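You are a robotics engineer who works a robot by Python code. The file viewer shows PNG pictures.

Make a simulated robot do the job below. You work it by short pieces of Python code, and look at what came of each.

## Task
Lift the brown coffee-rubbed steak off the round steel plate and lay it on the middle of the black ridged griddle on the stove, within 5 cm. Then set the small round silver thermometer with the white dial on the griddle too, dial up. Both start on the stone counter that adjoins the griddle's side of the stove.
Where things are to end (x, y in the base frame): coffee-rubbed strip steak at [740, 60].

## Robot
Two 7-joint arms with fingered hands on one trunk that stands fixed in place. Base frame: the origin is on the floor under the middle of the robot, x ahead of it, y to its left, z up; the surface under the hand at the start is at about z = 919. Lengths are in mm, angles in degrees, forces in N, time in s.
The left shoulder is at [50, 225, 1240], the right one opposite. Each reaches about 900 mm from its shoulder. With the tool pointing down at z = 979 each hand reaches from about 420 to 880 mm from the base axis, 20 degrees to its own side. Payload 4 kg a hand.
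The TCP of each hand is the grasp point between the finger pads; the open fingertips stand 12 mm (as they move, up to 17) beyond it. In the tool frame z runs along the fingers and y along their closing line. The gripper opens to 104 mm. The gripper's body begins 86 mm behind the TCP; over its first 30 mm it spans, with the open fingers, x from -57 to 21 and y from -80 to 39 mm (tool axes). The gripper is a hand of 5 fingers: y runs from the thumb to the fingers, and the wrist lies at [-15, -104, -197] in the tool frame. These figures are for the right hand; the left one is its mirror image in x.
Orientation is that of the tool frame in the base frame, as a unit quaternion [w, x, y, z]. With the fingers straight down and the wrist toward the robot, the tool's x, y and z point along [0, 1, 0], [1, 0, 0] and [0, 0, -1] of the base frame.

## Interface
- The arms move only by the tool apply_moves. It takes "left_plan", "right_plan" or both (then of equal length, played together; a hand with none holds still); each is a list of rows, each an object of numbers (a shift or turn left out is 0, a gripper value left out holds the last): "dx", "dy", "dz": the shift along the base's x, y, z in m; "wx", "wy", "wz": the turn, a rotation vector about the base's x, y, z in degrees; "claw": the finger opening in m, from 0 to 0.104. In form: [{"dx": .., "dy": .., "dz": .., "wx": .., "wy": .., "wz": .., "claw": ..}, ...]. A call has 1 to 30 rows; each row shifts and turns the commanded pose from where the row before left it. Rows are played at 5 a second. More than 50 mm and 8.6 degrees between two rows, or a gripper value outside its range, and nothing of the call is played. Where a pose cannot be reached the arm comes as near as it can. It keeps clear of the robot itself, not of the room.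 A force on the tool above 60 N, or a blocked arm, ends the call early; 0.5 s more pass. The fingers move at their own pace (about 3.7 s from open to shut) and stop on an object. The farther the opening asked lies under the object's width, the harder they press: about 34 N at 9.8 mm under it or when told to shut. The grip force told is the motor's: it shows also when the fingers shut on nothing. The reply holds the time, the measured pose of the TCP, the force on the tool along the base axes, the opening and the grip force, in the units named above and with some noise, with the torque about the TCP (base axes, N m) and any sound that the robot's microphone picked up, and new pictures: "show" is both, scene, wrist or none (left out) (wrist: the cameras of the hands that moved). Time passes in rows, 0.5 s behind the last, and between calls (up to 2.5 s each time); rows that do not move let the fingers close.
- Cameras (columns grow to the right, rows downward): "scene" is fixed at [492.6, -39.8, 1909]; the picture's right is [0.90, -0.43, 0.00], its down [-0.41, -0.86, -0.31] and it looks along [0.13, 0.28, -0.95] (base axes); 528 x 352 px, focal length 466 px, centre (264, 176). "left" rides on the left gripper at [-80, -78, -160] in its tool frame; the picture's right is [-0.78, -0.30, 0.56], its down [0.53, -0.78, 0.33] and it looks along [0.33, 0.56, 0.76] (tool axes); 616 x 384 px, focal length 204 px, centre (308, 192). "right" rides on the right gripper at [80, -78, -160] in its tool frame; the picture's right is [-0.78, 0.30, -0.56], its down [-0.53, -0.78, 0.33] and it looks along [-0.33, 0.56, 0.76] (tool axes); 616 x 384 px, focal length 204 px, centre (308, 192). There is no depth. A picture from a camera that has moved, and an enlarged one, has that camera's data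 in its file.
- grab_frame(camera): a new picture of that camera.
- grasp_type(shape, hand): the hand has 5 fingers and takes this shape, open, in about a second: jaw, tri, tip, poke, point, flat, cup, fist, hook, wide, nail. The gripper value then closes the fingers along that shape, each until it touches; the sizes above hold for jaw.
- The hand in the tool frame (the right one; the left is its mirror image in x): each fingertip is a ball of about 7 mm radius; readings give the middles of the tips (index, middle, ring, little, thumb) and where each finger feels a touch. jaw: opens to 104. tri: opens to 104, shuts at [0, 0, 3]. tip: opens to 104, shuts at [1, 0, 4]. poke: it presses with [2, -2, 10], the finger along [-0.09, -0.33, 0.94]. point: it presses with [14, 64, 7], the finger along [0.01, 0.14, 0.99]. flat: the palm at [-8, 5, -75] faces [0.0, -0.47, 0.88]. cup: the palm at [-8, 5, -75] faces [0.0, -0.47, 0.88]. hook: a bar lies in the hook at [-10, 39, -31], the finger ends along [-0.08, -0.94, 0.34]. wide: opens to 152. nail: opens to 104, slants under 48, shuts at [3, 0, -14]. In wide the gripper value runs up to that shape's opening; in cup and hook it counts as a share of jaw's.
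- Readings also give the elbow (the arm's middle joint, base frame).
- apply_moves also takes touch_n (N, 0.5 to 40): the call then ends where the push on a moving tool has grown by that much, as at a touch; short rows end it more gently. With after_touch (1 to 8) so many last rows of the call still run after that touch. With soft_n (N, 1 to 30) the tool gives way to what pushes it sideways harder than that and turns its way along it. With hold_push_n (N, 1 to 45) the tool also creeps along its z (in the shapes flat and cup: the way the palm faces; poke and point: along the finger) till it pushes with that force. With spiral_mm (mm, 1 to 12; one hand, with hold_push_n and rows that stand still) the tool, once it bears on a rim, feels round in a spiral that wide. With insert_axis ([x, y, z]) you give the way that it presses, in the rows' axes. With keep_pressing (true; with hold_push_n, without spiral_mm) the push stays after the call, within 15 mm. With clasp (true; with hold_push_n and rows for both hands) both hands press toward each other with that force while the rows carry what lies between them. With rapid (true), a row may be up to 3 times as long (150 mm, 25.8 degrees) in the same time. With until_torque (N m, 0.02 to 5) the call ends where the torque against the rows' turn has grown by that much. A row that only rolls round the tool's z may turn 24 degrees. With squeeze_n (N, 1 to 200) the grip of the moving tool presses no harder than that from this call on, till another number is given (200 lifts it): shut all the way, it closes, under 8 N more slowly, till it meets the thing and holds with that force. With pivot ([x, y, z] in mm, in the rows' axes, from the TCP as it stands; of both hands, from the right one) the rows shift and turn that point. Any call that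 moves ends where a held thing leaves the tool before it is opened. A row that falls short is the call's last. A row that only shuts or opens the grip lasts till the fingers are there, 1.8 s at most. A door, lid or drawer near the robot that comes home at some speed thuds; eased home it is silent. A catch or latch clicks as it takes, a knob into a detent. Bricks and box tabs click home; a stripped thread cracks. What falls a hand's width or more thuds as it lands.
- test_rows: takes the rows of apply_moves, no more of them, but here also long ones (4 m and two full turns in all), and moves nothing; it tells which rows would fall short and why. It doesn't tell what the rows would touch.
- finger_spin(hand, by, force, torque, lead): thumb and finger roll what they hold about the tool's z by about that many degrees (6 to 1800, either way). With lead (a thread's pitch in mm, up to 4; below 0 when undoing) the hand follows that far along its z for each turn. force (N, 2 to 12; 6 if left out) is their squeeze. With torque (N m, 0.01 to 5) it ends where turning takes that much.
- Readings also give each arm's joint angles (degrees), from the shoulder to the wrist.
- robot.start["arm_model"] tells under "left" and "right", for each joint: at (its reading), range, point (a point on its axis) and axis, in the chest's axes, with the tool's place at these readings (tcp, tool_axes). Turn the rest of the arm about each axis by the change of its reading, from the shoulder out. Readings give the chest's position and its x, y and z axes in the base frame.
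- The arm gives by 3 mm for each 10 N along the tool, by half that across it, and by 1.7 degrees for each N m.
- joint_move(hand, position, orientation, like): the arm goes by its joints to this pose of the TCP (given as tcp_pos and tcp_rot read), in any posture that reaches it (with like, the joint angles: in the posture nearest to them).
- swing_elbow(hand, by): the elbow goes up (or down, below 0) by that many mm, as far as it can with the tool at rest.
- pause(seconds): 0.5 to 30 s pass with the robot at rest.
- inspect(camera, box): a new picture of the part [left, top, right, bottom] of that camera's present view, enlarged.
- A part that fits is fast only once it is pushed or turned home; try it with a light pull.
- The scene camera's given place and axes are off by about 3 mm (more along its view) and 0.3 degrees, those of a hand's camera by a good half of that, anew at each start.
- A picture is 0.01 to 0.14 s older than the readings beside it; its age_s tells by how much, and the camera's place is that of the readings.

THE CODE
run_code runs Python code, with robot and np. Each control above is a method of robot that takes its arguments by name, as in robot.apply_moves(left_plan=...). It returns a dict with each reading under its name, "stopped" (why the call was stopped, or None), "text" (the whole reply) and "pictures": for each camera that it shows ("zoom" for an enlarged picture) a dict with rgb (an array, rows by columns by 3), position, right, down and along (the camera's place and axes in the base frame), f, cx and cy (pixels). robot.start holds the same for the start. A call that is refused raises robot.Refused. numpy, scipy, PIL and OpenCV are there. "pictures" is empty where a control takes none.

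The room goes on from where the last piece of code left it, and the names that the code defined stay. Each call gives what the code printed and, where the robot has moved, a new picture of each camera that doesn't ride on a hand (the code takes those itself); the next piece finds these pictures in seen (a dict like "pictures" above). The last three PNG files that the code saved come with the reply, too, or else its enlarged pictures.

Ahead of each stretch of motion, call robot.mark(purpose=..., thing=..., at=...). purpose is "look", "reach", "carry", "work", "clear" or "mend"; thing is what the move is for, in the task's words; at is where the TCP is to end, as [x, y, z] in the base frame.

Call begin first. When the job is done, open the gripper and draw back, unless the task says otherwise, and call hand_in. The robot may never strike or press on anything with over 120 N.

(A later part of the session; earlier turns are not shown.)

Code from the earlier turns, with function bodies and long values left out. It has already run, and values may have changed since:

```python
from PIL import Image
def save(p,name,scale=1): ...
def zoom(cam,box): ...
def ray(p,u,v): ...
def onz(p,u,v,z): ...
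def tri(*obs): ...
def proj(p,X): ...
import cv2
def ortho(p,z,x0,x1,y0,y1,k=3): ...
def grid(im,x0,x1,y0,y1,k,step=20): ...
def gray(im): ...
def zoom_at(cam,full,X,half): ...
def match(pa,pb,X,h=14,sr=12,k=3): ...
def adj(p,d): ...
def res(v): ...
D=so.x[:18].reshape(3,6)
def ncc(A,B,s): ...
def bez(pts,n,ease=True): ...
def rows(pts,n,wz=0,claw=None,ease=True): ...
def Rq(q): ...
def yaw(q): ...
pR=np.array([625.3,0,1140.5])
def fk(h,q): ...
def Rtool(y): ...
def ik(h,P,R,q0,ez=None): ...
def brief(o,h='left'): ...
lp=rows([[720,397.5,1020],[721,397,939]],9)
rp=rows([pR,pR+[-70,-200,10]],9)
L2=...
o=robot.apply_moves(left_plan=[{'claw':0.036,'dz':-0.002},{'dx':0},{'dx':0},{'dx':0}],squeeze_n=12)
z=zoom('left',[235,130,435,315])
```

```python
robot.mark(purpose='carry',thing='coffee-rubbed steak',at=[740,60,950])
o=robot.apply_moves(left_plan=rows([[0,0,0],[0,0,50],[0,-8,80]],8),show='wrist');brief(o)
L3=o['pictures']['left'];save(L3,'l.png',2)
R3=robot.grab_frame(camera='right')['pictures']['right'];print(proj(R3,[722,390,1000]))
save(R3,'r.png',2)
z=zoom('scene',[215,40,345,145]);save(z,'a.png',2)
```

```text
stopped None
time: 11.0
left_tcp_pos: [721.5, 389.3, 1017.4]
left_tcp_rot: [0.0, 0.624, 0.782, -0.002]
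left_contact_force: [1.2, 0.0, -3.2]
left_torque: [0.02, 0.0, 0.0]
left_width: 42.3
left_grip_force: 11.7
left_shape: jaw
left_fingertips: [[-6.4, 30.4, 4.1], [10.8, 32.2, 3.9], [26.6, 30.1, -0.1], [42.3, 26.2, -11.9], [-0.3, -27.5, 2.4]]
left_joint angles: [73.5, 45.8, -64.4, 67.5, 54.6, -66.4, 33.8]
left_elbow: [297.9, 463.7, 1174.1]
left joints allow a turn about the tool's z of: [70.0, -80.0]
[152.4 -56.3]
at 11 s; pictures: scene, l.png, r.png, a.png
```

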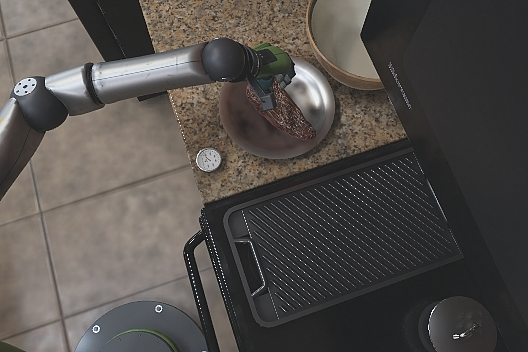

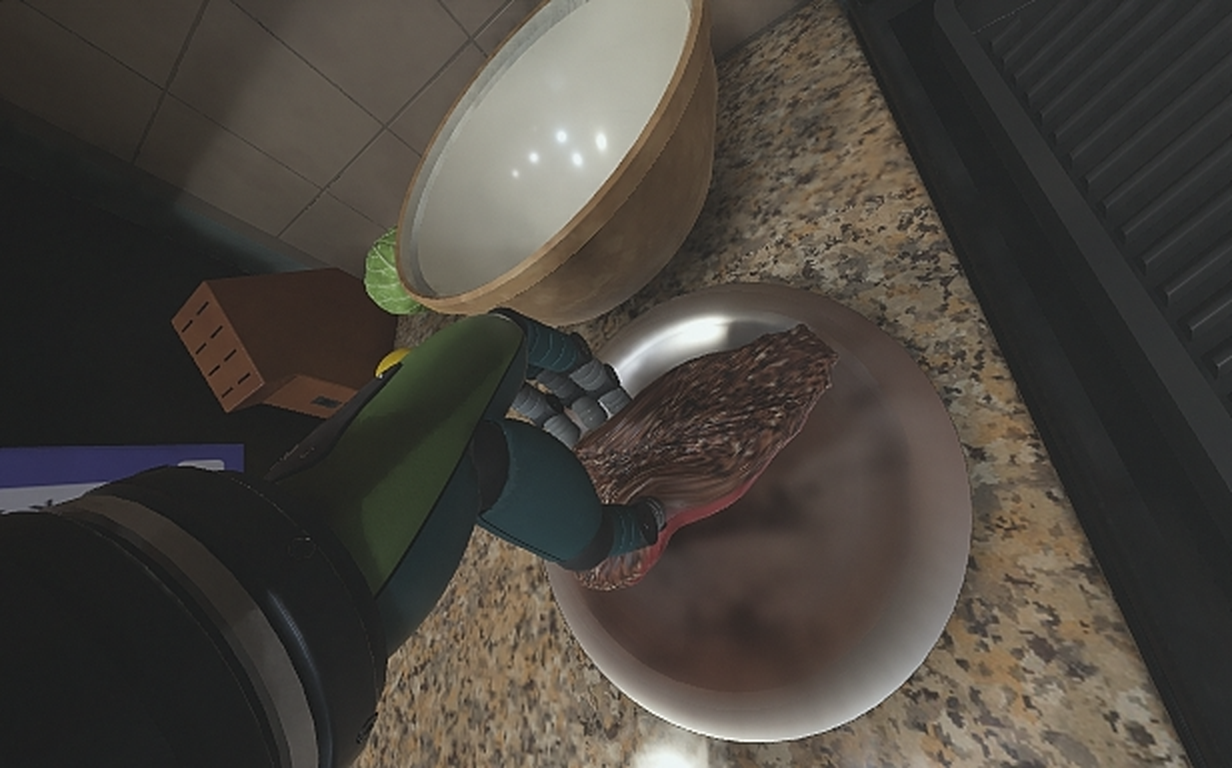

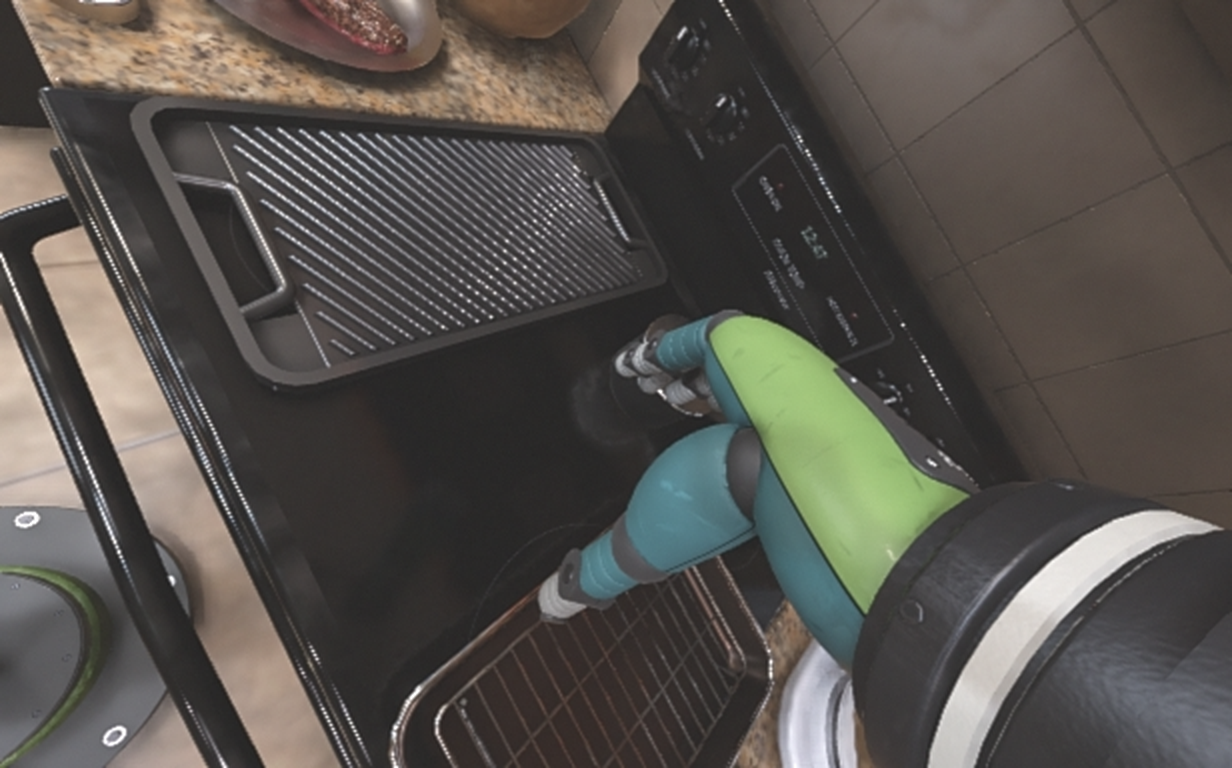

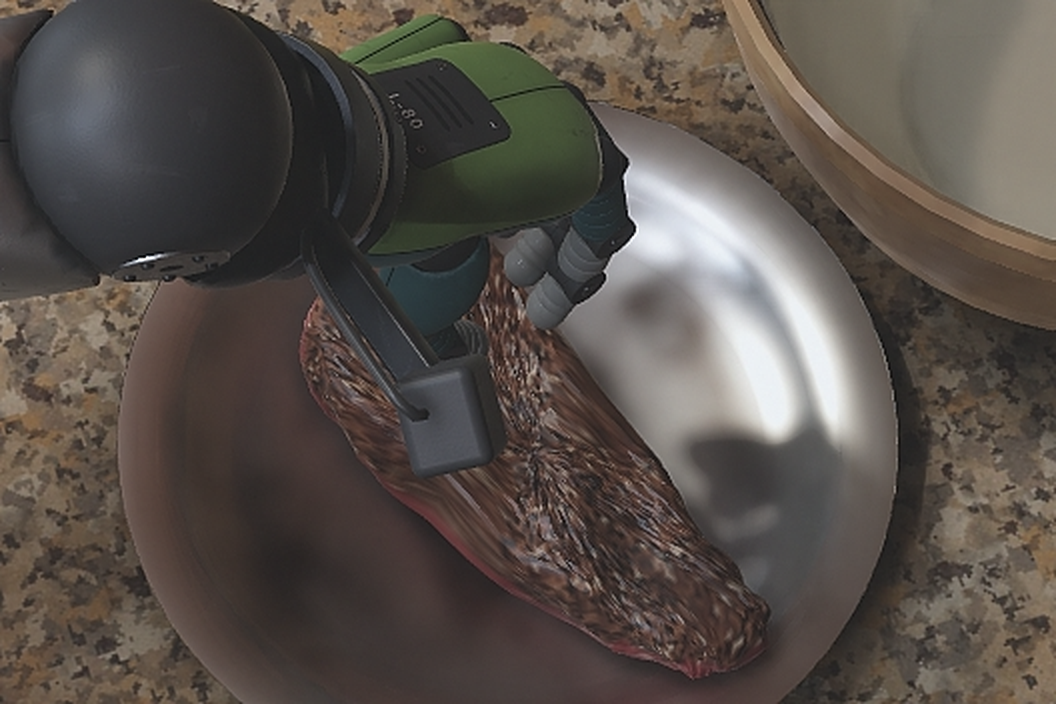

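```python
zs3=z
zl3=zoom('left',[260,150,430,305]);save(zl3,'l.png',2)
zr3=zoom('right',[120,0,230,60]);save(zr3,'r.png',2)
a=adj(zs3,D[0]);l=adj(zl3,D[1])
b=(655,795,270,500);k=4
Z=np.arange(915,1040,1.0);S=[]
for zz in Z:
    g=[cv2.GaussianBlur(gray(ortho(p,zz,*b,k)),(0,0),1.5) for p in(a,l)]
    g=[x-cv2.GaussianBlur(x,(0,0),8) for x in g]
    S.append(ncc(g[0],g[1],12))
S=np.array(S);Hm=Z[S.argmax(0)];C=S.max(0)
for y in(460,440,420,400,380,360,340,320,300):
    print(y,[(x,int(Hm[int((b[1]-x)*k),int((b[3]-y)*k)])) for x in range(668,780,6) if C[int((b[1]-x)*k),int((b[3]-y)*k)]>0.6])
```

```text
460 []
440 [(776, 954)]
420 [(752, 953)]
400 [(680, 924), (686, 924), (746, 1031), (752, 1029), (758, 950), (764, 947)]
380 [(686, 918), (692, 916), (698, 916), (704, 934), (710, 931), (716, 926), (722, 921), (752, 957), (764, 949)]
360 [(698, 915), (704, 934), (710, 934), (716, 933), (722, 937), (764, 950), (770, 949)]
340 [(710, 939), (716, 939), (722, 940), (770, 951)]
320 [(722, 915)]
300 [(728, 918), (734, 919)]
at 11 s; pictures: l.png, r.png
```

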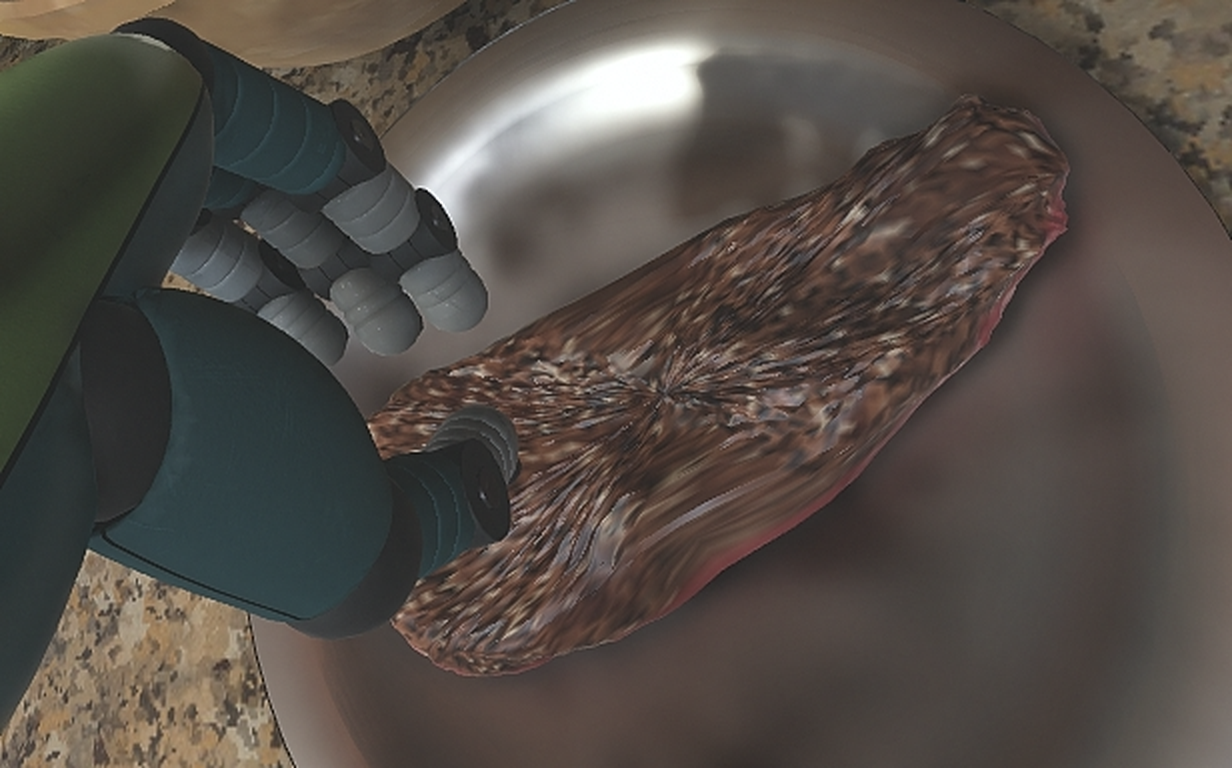

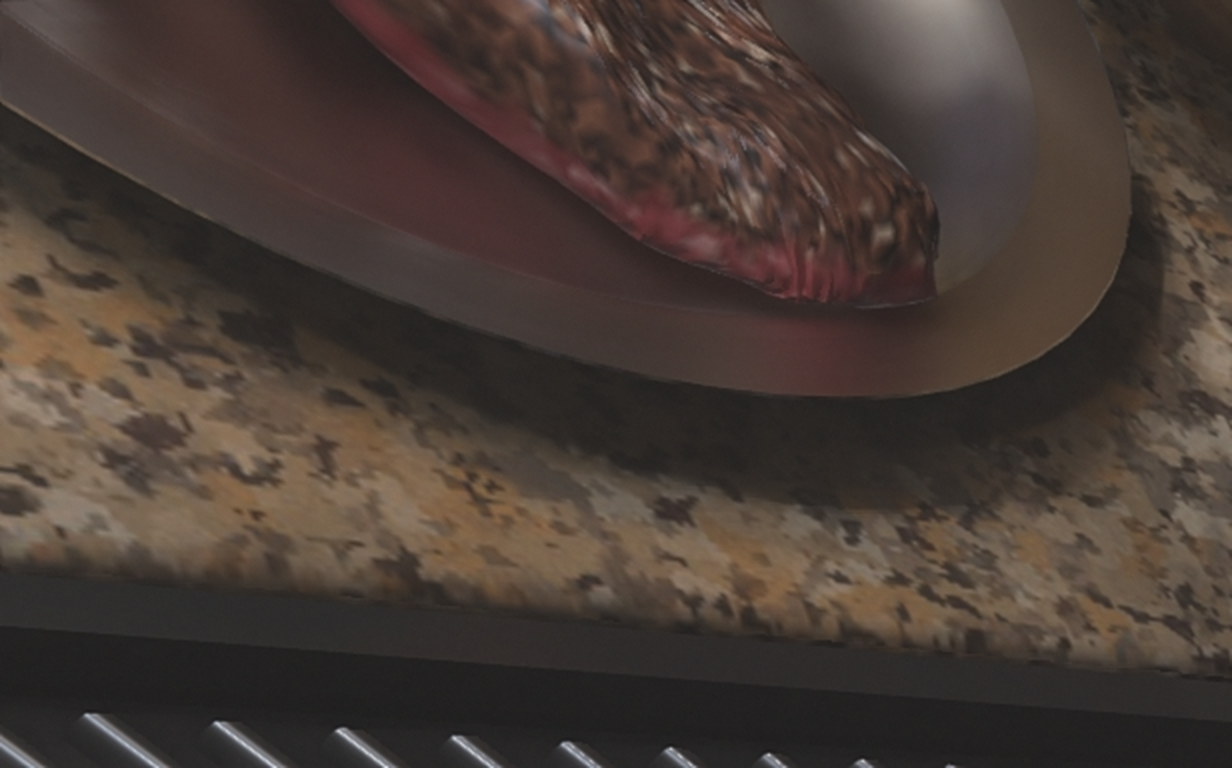

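```python
b=(640,810,270,500);k=4
L4=robot.grab_frame(camera='left')['pictures']['left']
im1=grid(ortho(l,948,*b,k),*b,k);im2=grid(ortho(a,948,*b,k),*b,k)
Image.fromarray(im1).save('a.png');Image.fromarray(im2).save('b.png')
Image.fromarray(grid(ortho(adj(L2,D[1]),948,*b,k),*b,k)).save('c.png')
print(tri((a,535/2,465/2),(l,664/2,396/2)))
```

```text
(array([742.3, 387.5, 902. ]), [1.9, 1.9])
at 11 s; pictures: a.png, b.png, c.png
```

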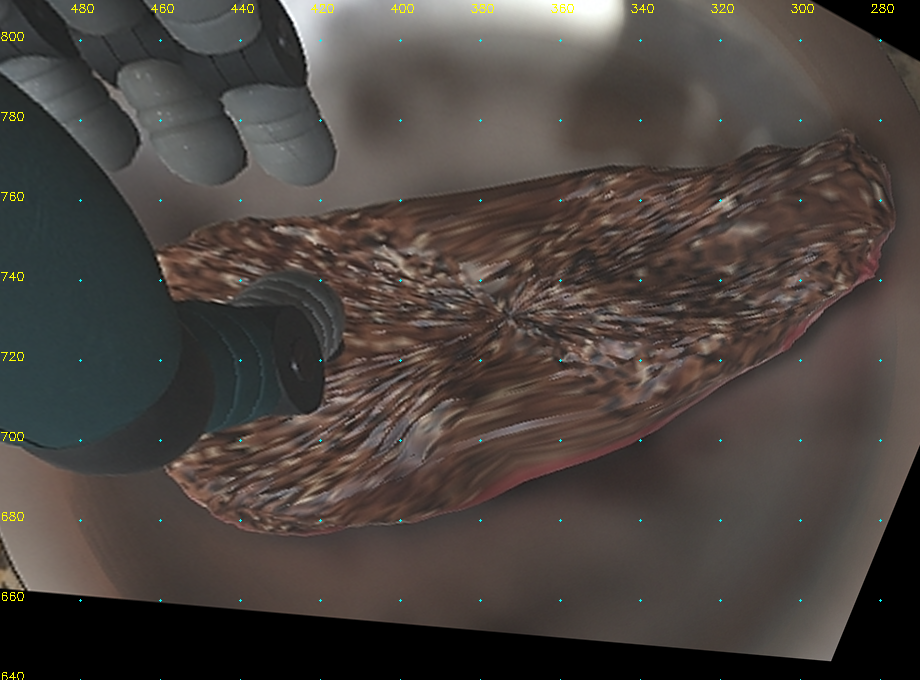

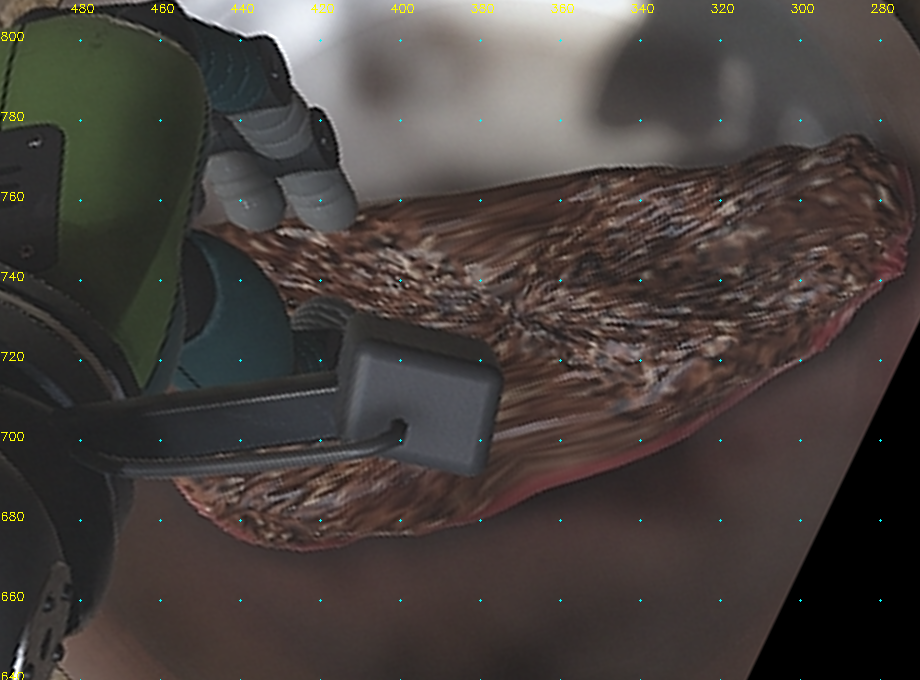

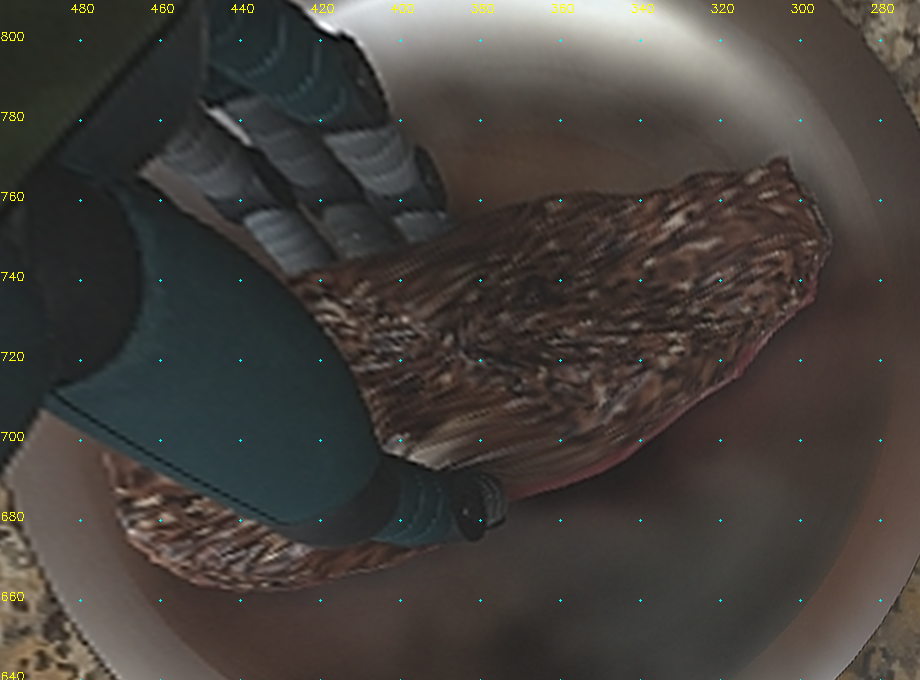

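```python
z=adj(zoom('left',[260,150,430,305]),D[1])
Xm,m=match(l,z,np.array([730,365,950.]));print('settled?',Xm,m)
assert np.linalg.norm(Xm[:2]-[730,365])<5
robot.mark(purpose='mend',thing='coffee-rubbed steak',at=[724,377,931])
p=np.array(o['left_tcp_pos'])
lp=rows([p,[723.5,377,1000],[723.5,377,975],[723.5,377,936]],13,claw=0.104)
print(np.cumsum([r['dz'] for r in lp])*1000+p[2])
lp=[{'dz':-0.0003,'claw':0.104}]*3+lp
o=robot.apply_moves(left_plan=lp);brief(o)
if o['stopped'] is None and o['left_contact_force'][2]<2.5:
    o=robot.apply_moves(left_plan=[{'dz':-0.0013}]*8,touch_n=2.5);brief(o)
z=zoom('left',[235,130,435,315]);save(z,'l.png',2)
```

```text
settled? [730. 365. 950.] 0.9975004196166992
[1016.4 1013.4 1008.3 1001.2  992.5  982.8  972.8  963.   954.1  946.5  940.8  937.2  936. ]
stopped None
time: 15.8
left_tcp_pos: [722.0, 376.0, 934.7]
left_tcp_rot: [0.0, 0.624, 0.782, -0.002]
left_contact_force: [-0.4, 0.5, -0.3]
left_torque: [0.02, 0.01, -0.01]
left_width: 98.5
left_grip_force: 0.0
left_shape: jaw
left_fingertips: [[-5.7, 57.7, 2.8], [10.8, 58.8, 3.9], [26.8, 59.7, -0.5], [43.0, 57.3, -18.2], [-0.2, -59.5, 1.8]]
left_joint angles: [67.0, 43.6, -66.9, 65.0, 51.0, -58.2, 37.5]
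left_elbow: [296.3, 451.7, 1142.0]
left joints allow a turn about the tool's z of: [60.0, -80.0]
stopped stopped in row 6 (left hand): the force on the tool changed by as much as was asked; the commanded pose now lies on the row's line, as far along as the tool got
time: 17.6
left_tcp_pos: [723.8, 375.9, 930.0]
left_tcp_rot: [0.0, 0.624, 0.782, -0.002]
left_contact_force: [0.3, 0.7, -0.4]
left_torque: [0.0, 0.0, 0.0]
left_width: 97.8
left_grip_force: 0.1
left_shape: jaw
left_fingertips: [[-5.7, 57.7, 2.8], [11.2, 58.8, 3.3], [26.8, 59.7, -0.5], [43.0, 57.3, -18.2], [-0.2, -59.5, 1.8]]
left_joint angles: [66.6, 43.4, -66.8, 64.7, 50.6, -57.6, 37.6]
left_elbow: [297.8, 452.7, 1143.4]
left joints allow a turn about the tool's z of: [60.0, -80.0]
stopped in row 6 (left hand): the force on the tool changed by as much as was asked; the commanded pose now lies on the row's line, as far along as the tool got
at 18 s; pictures: scene, l.png
```

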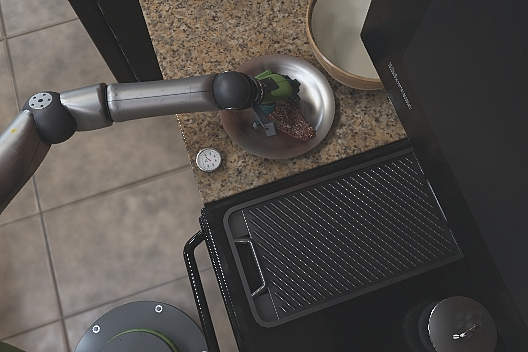

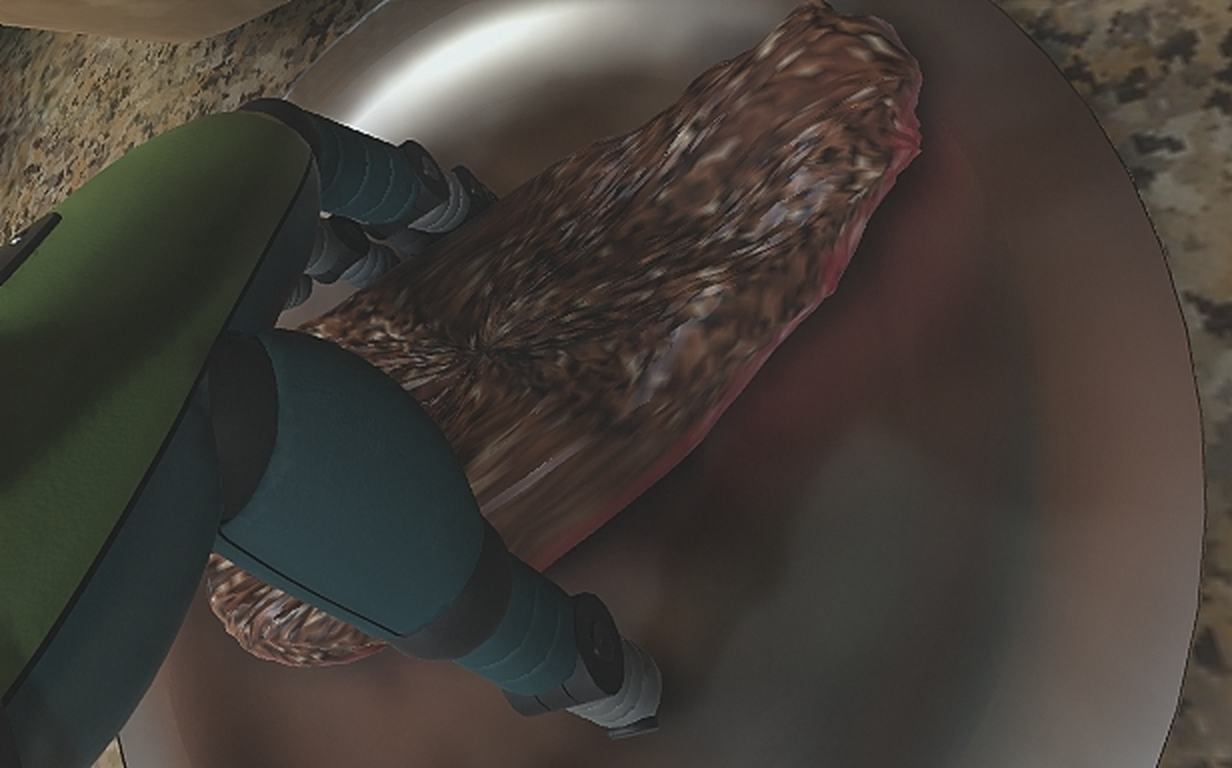

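```python
o=robot.apply_moves(left_plan=[{'dz':0.0012,'claw':0.02},{'claw':0.02}]+[{'dx':0}]*8,squeeze_n=28);brief(o)
z=zoom('left',[235,120,435,315]);save(z,'l.png',2)
z=zoom('scene',[225,55,335,145]);save(z,'a.png',2)
```

```text
stopped None
time: 21.1
left_tcp_pos: [722.6, 375.7, 931.9]
left_tcp_rot: [0.001, 0.624, 0.782, -0.002]
left_contact_force: [-0.7, -0.3, -0.9]
left_mean force: [0.24, 0.16, 0.0]
left_torque: [-0.04, -0.06, -0.01]
left_width: 23.6
left_grip_force: 7.6
left_shape: jaw
left_fingertips: [[-6.2, 14.2, 4.8], [11.6, 12.2, 4.8], [27.9, 22.7, 0.0], [44.0, 24.3, -12.4], [-2.7, -35.2, 3.4]]
left_touch: [-, [6.2, 11.3, 13.1], -, -, -]
left_joint angles: [66.7, 43.4, -66.7, 64.6, 50.8, -57.8, 37.4]
left_elbow: [300.3, 453.0, 1143.3]
left joints allow a turn about the tool's z of: [60.0, -80.0]
at 21 s; pictures: scene, l.png, a.png
```

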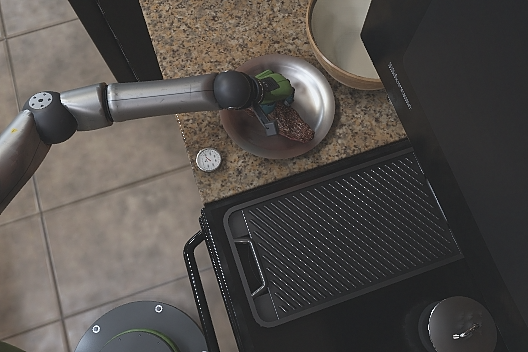

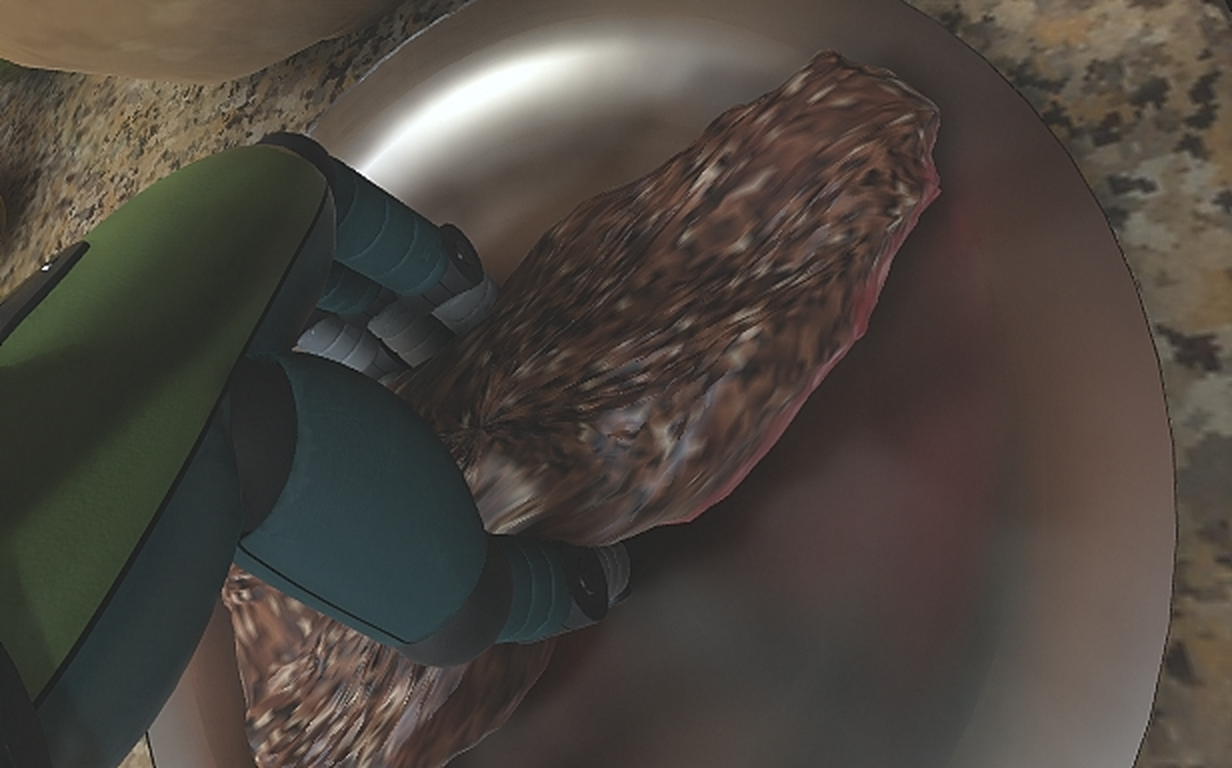

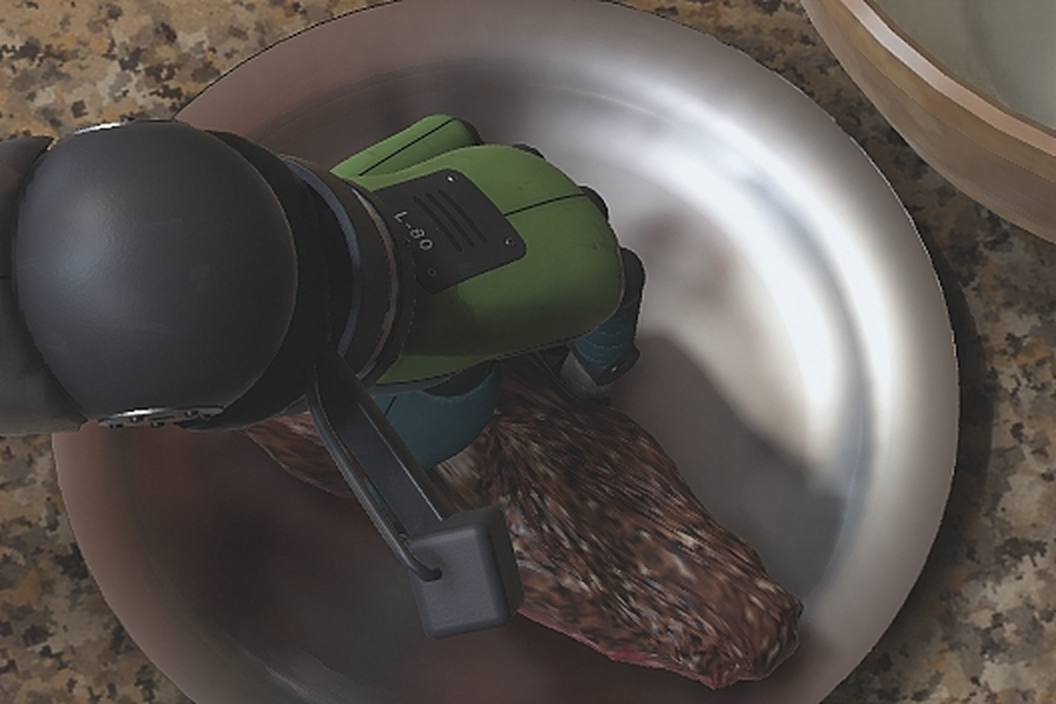

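```python
o=robot.apply_moves(left_plan=[{'claw':0.0}]+[{'dx':0}]*3,squeeze_n=28);brief(o)
z=zoom('left',[235,120,435,315]);save(z,'l.png',2)
z=zoom('scene',[225,55,335,145]);save(z,'a.png',2)
```

```text
stopped None
time: 22.5
left_tcp_pos: [722.6, 375.7, 931.4]
left_tcp_rot: [0.001, 0.624, 0.782, -0.002]
left_contact_force: [-0.1, -0.3, -1.4]
left_mean force: [0.21, 0.1, -1.21]
left_torque: [-0.03, -0.02, 0.0]
left_width: 10.4
left_grip_force: 28.3
left_shape: jaw
left_fingertips: [[-5.3, 4.4, 3.4], [10.8, 3.0, 2.1], [27.4, 19.0, -0.9], [44.1, 23.7, -12.0], [-3.7, -12.5, 0.2]]
left_joint angles: [66.7, 43.3, -66.7, 64.6, 50.8, -57.7, 37.4]
left_elbow: [299.0, 450.0, 1140.4]
left joints allow a turn about the tool's z of: [60.0, -80.0]
at 23 s; pictures: scene, l.png, a.png
```

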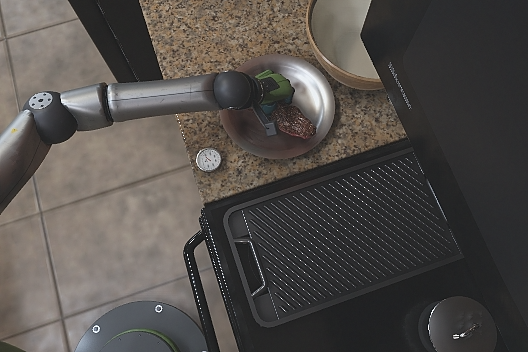

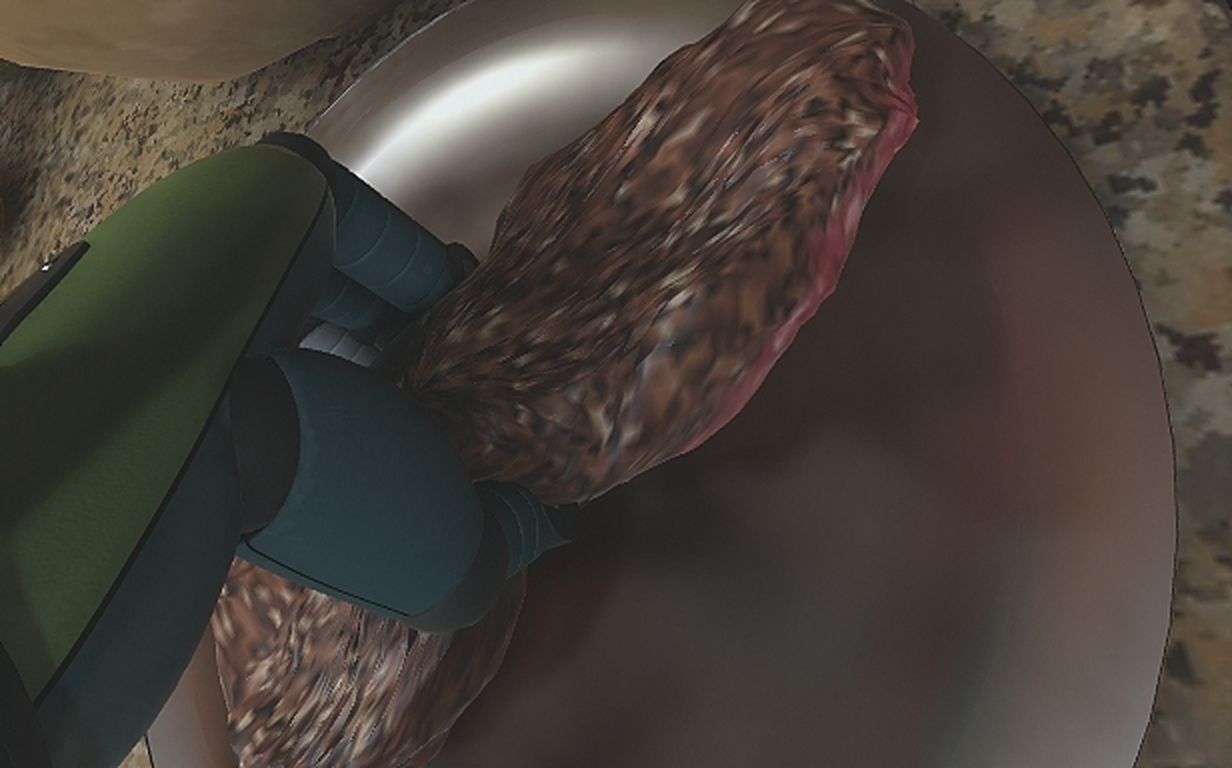

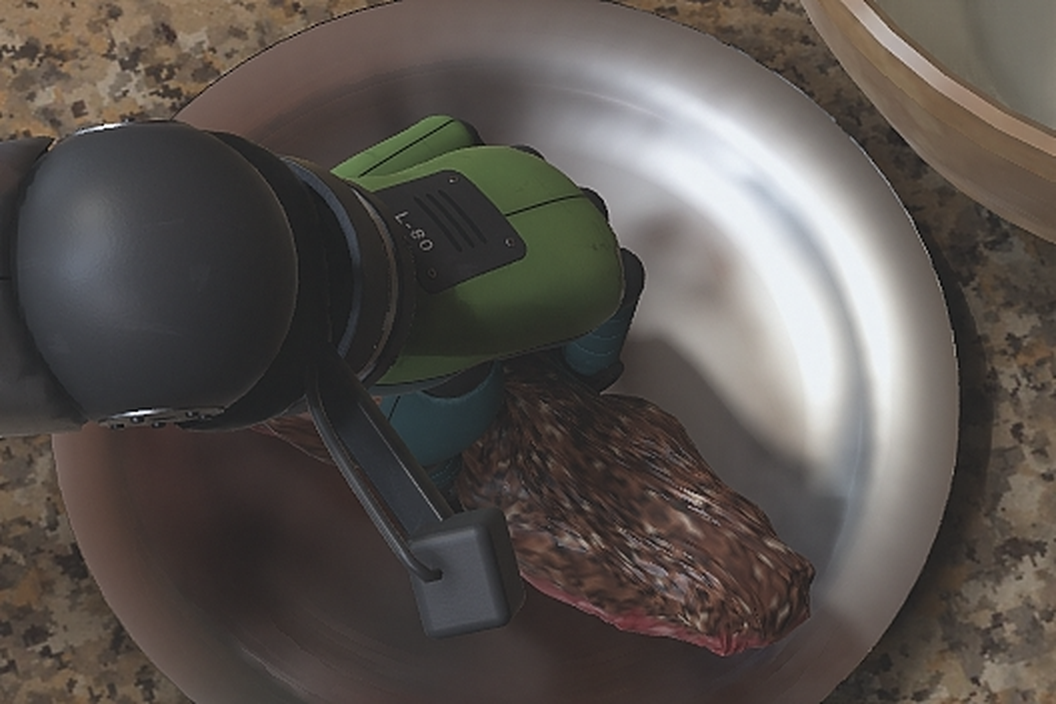

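```python
robot.mark(purpose='carry',thing='coffee-rubbed steak',at=[740,54,946])
o=robot.apply_moves(left_plan=rows([[0,0,0],[0,0,45],[0,-12,68]],6),show='wrist');brief(o)
L3=o['pictures']['left'];save(L3,'l.png',2)
z=zoom('right',[90,0,240,70]);save(z,'r.png',2)
z=zoom('scene',[215,40,345,155]);save(z,'a.png',2)
```

```text
stopped None
time: 25.0
left_tcp_pos: [723.8, 364.7, 999.7]
left_tcp_rot: [0.001, 0.624, 0.782, -0.002]
left_contact_force: [-0.2, 0.1, -3.7]
left_torque: [0.01, -0.05, -0.02]
left_width: 7.7
left_grip_force: 27.8
left_shape: jaw
left_fingertips: [[-4.5, 3.4, 3.0], [9.6, 1.6, 2.2], [26.8, 18.7, -0.9], [43.4, 22.9, -11.6], [-4.3, -14.8, 1.7]]
left_joint angles: [71.6, 43.9, -64.6, 68.6, 51.8, -65.9, 37.2]
left_elbow: [303.7, 453.2, 1166.2]
left joints allow a turn about the tool's z of: [70.0, -80.0]
at 25 s; pictures: scene, l.png, r.png, a.png
```

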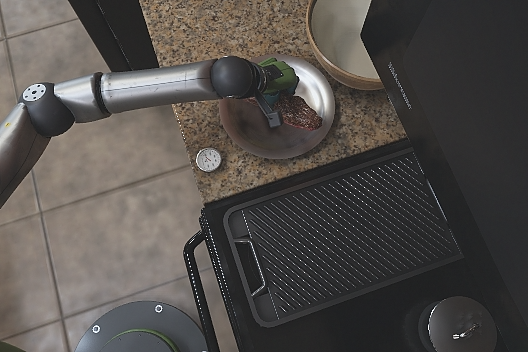

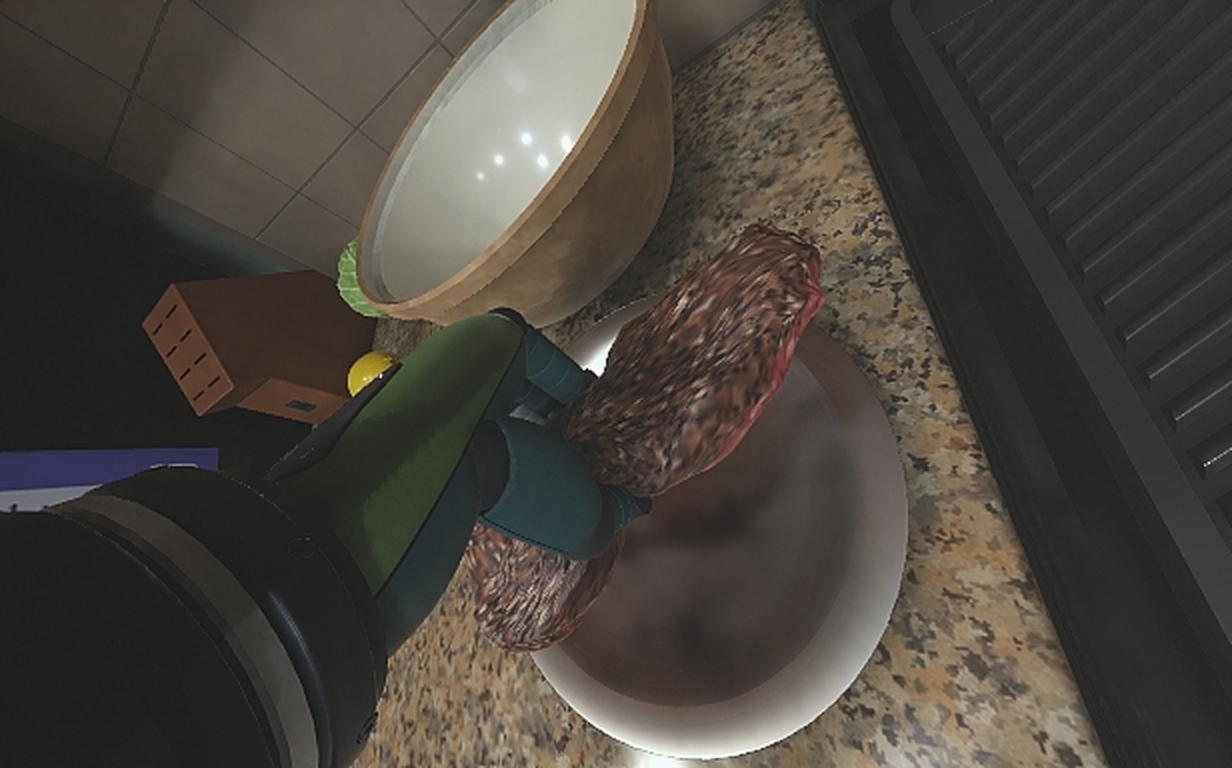

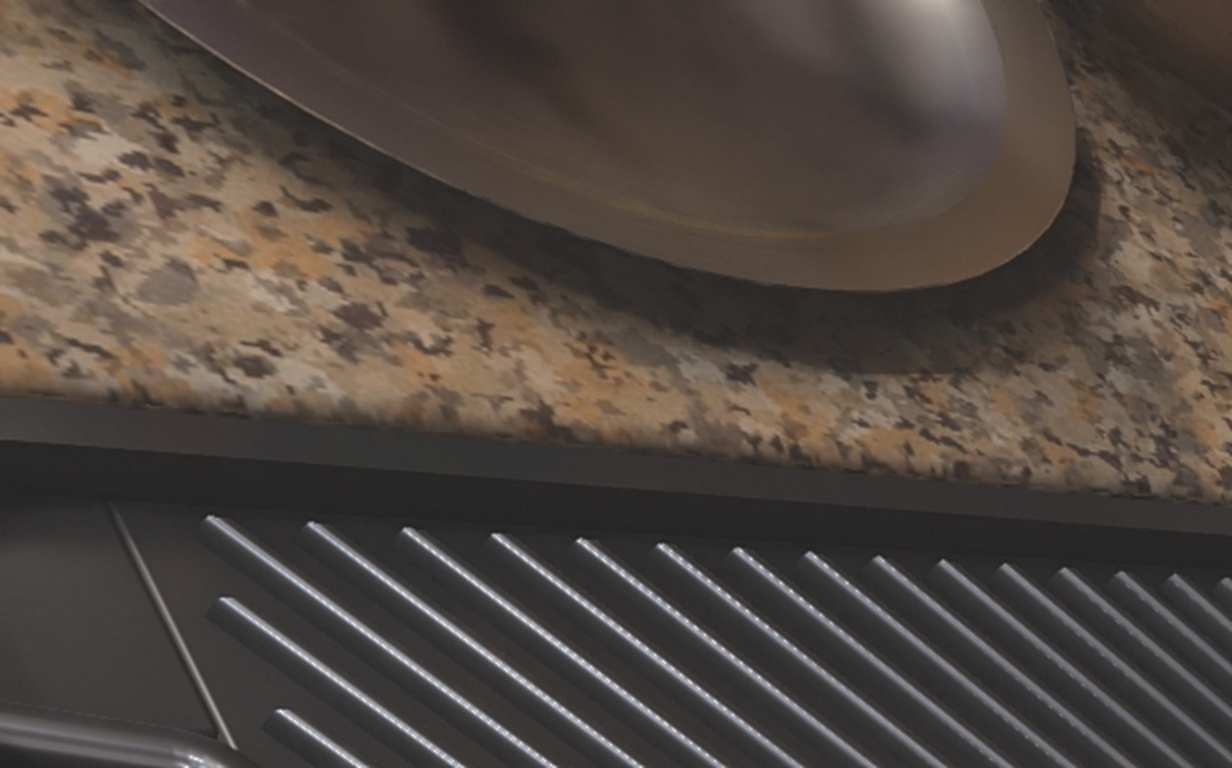

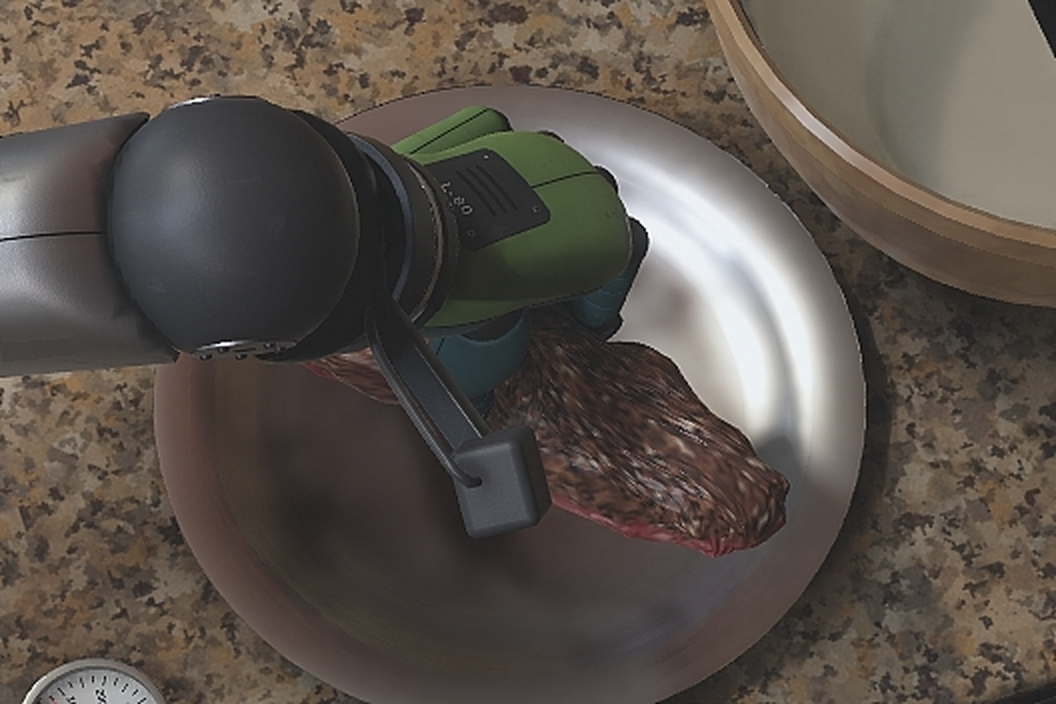

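```python
p=np.array(o['left_tcp_pos'])
robot.mark(purpose='carry',thing='coffee-rubbed steak',at=[741,58,944])
pts=[p,[728,280,1025],[741,58,1020],[741,58,1015],[741,58,949]]
print(bez(pts,18)[0])
o=robot.apply_moves(left_plan=rows(pts,18),show='wrist');brief(o)
save(o['pictures']['left'],'l.png',2)
z=zoom('right',[110,20,320,170]);save(z,'r.png',2)
```

```text
[[ 723.8  364.7  999.7]
 [ 723.9  362.1 1000.4]
 [ 724.3  354.5 1002.4]
 [ 725.   341.9 1005.1]
 [ 725.9  324.7 1008. ]
 [ 727.   303.3 1010.8]
 [ 728.4  278.5 1013.2]
 [ 729.9  250.9 1015.1]
 [ 731.6  221.5 1016.3]
 [ 733.3  191.1 1016.7]
 [ 735.1  160.8 1016.1]
 [ 736.7  131.4 1014.2]
 [ 738.3  104.1 1010.2]
 [ 739.7   80.4 1002.7]
 [ 740.6   64.2  989. ]
 [ 740.9   58.9  972.4]
 [ 741.    58.1  959.6]
 [ 741.    58.   951.7]
 [ 741.    58.   949. ]]
stopped None
time: 29.1
left_tcp_pos: [740.6, 58.9, 947.8]
left_tcp_rot: [0.001, 0.623, 0.782, -0.002]
left_contact_force: [-0.9, -0.3, -4.6]
left_torque: [0.0, -0.03, 0.02]
left_width: 7.7
left_grip_force: 28.3
left_shape: jaw
left_fingertips: [[-5.1, 2.9, 4.3], [9.6, 1.6, 2.2], [26.8, 18.7, -0.9], [43.4, 22.9, -11.6], [-4.3, -14.8, 1.7]]
left_joint angles: [72.9, 9.7, -73.4, 56.3, 36.7, -72.0, 61.6]
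left_elbow: [385.8, 264.6, 1145.0]
left joints allow a turn about the tool's z of: [80.0, -40.0]
at 29 s; pictures: scene, l.png, r.png
```

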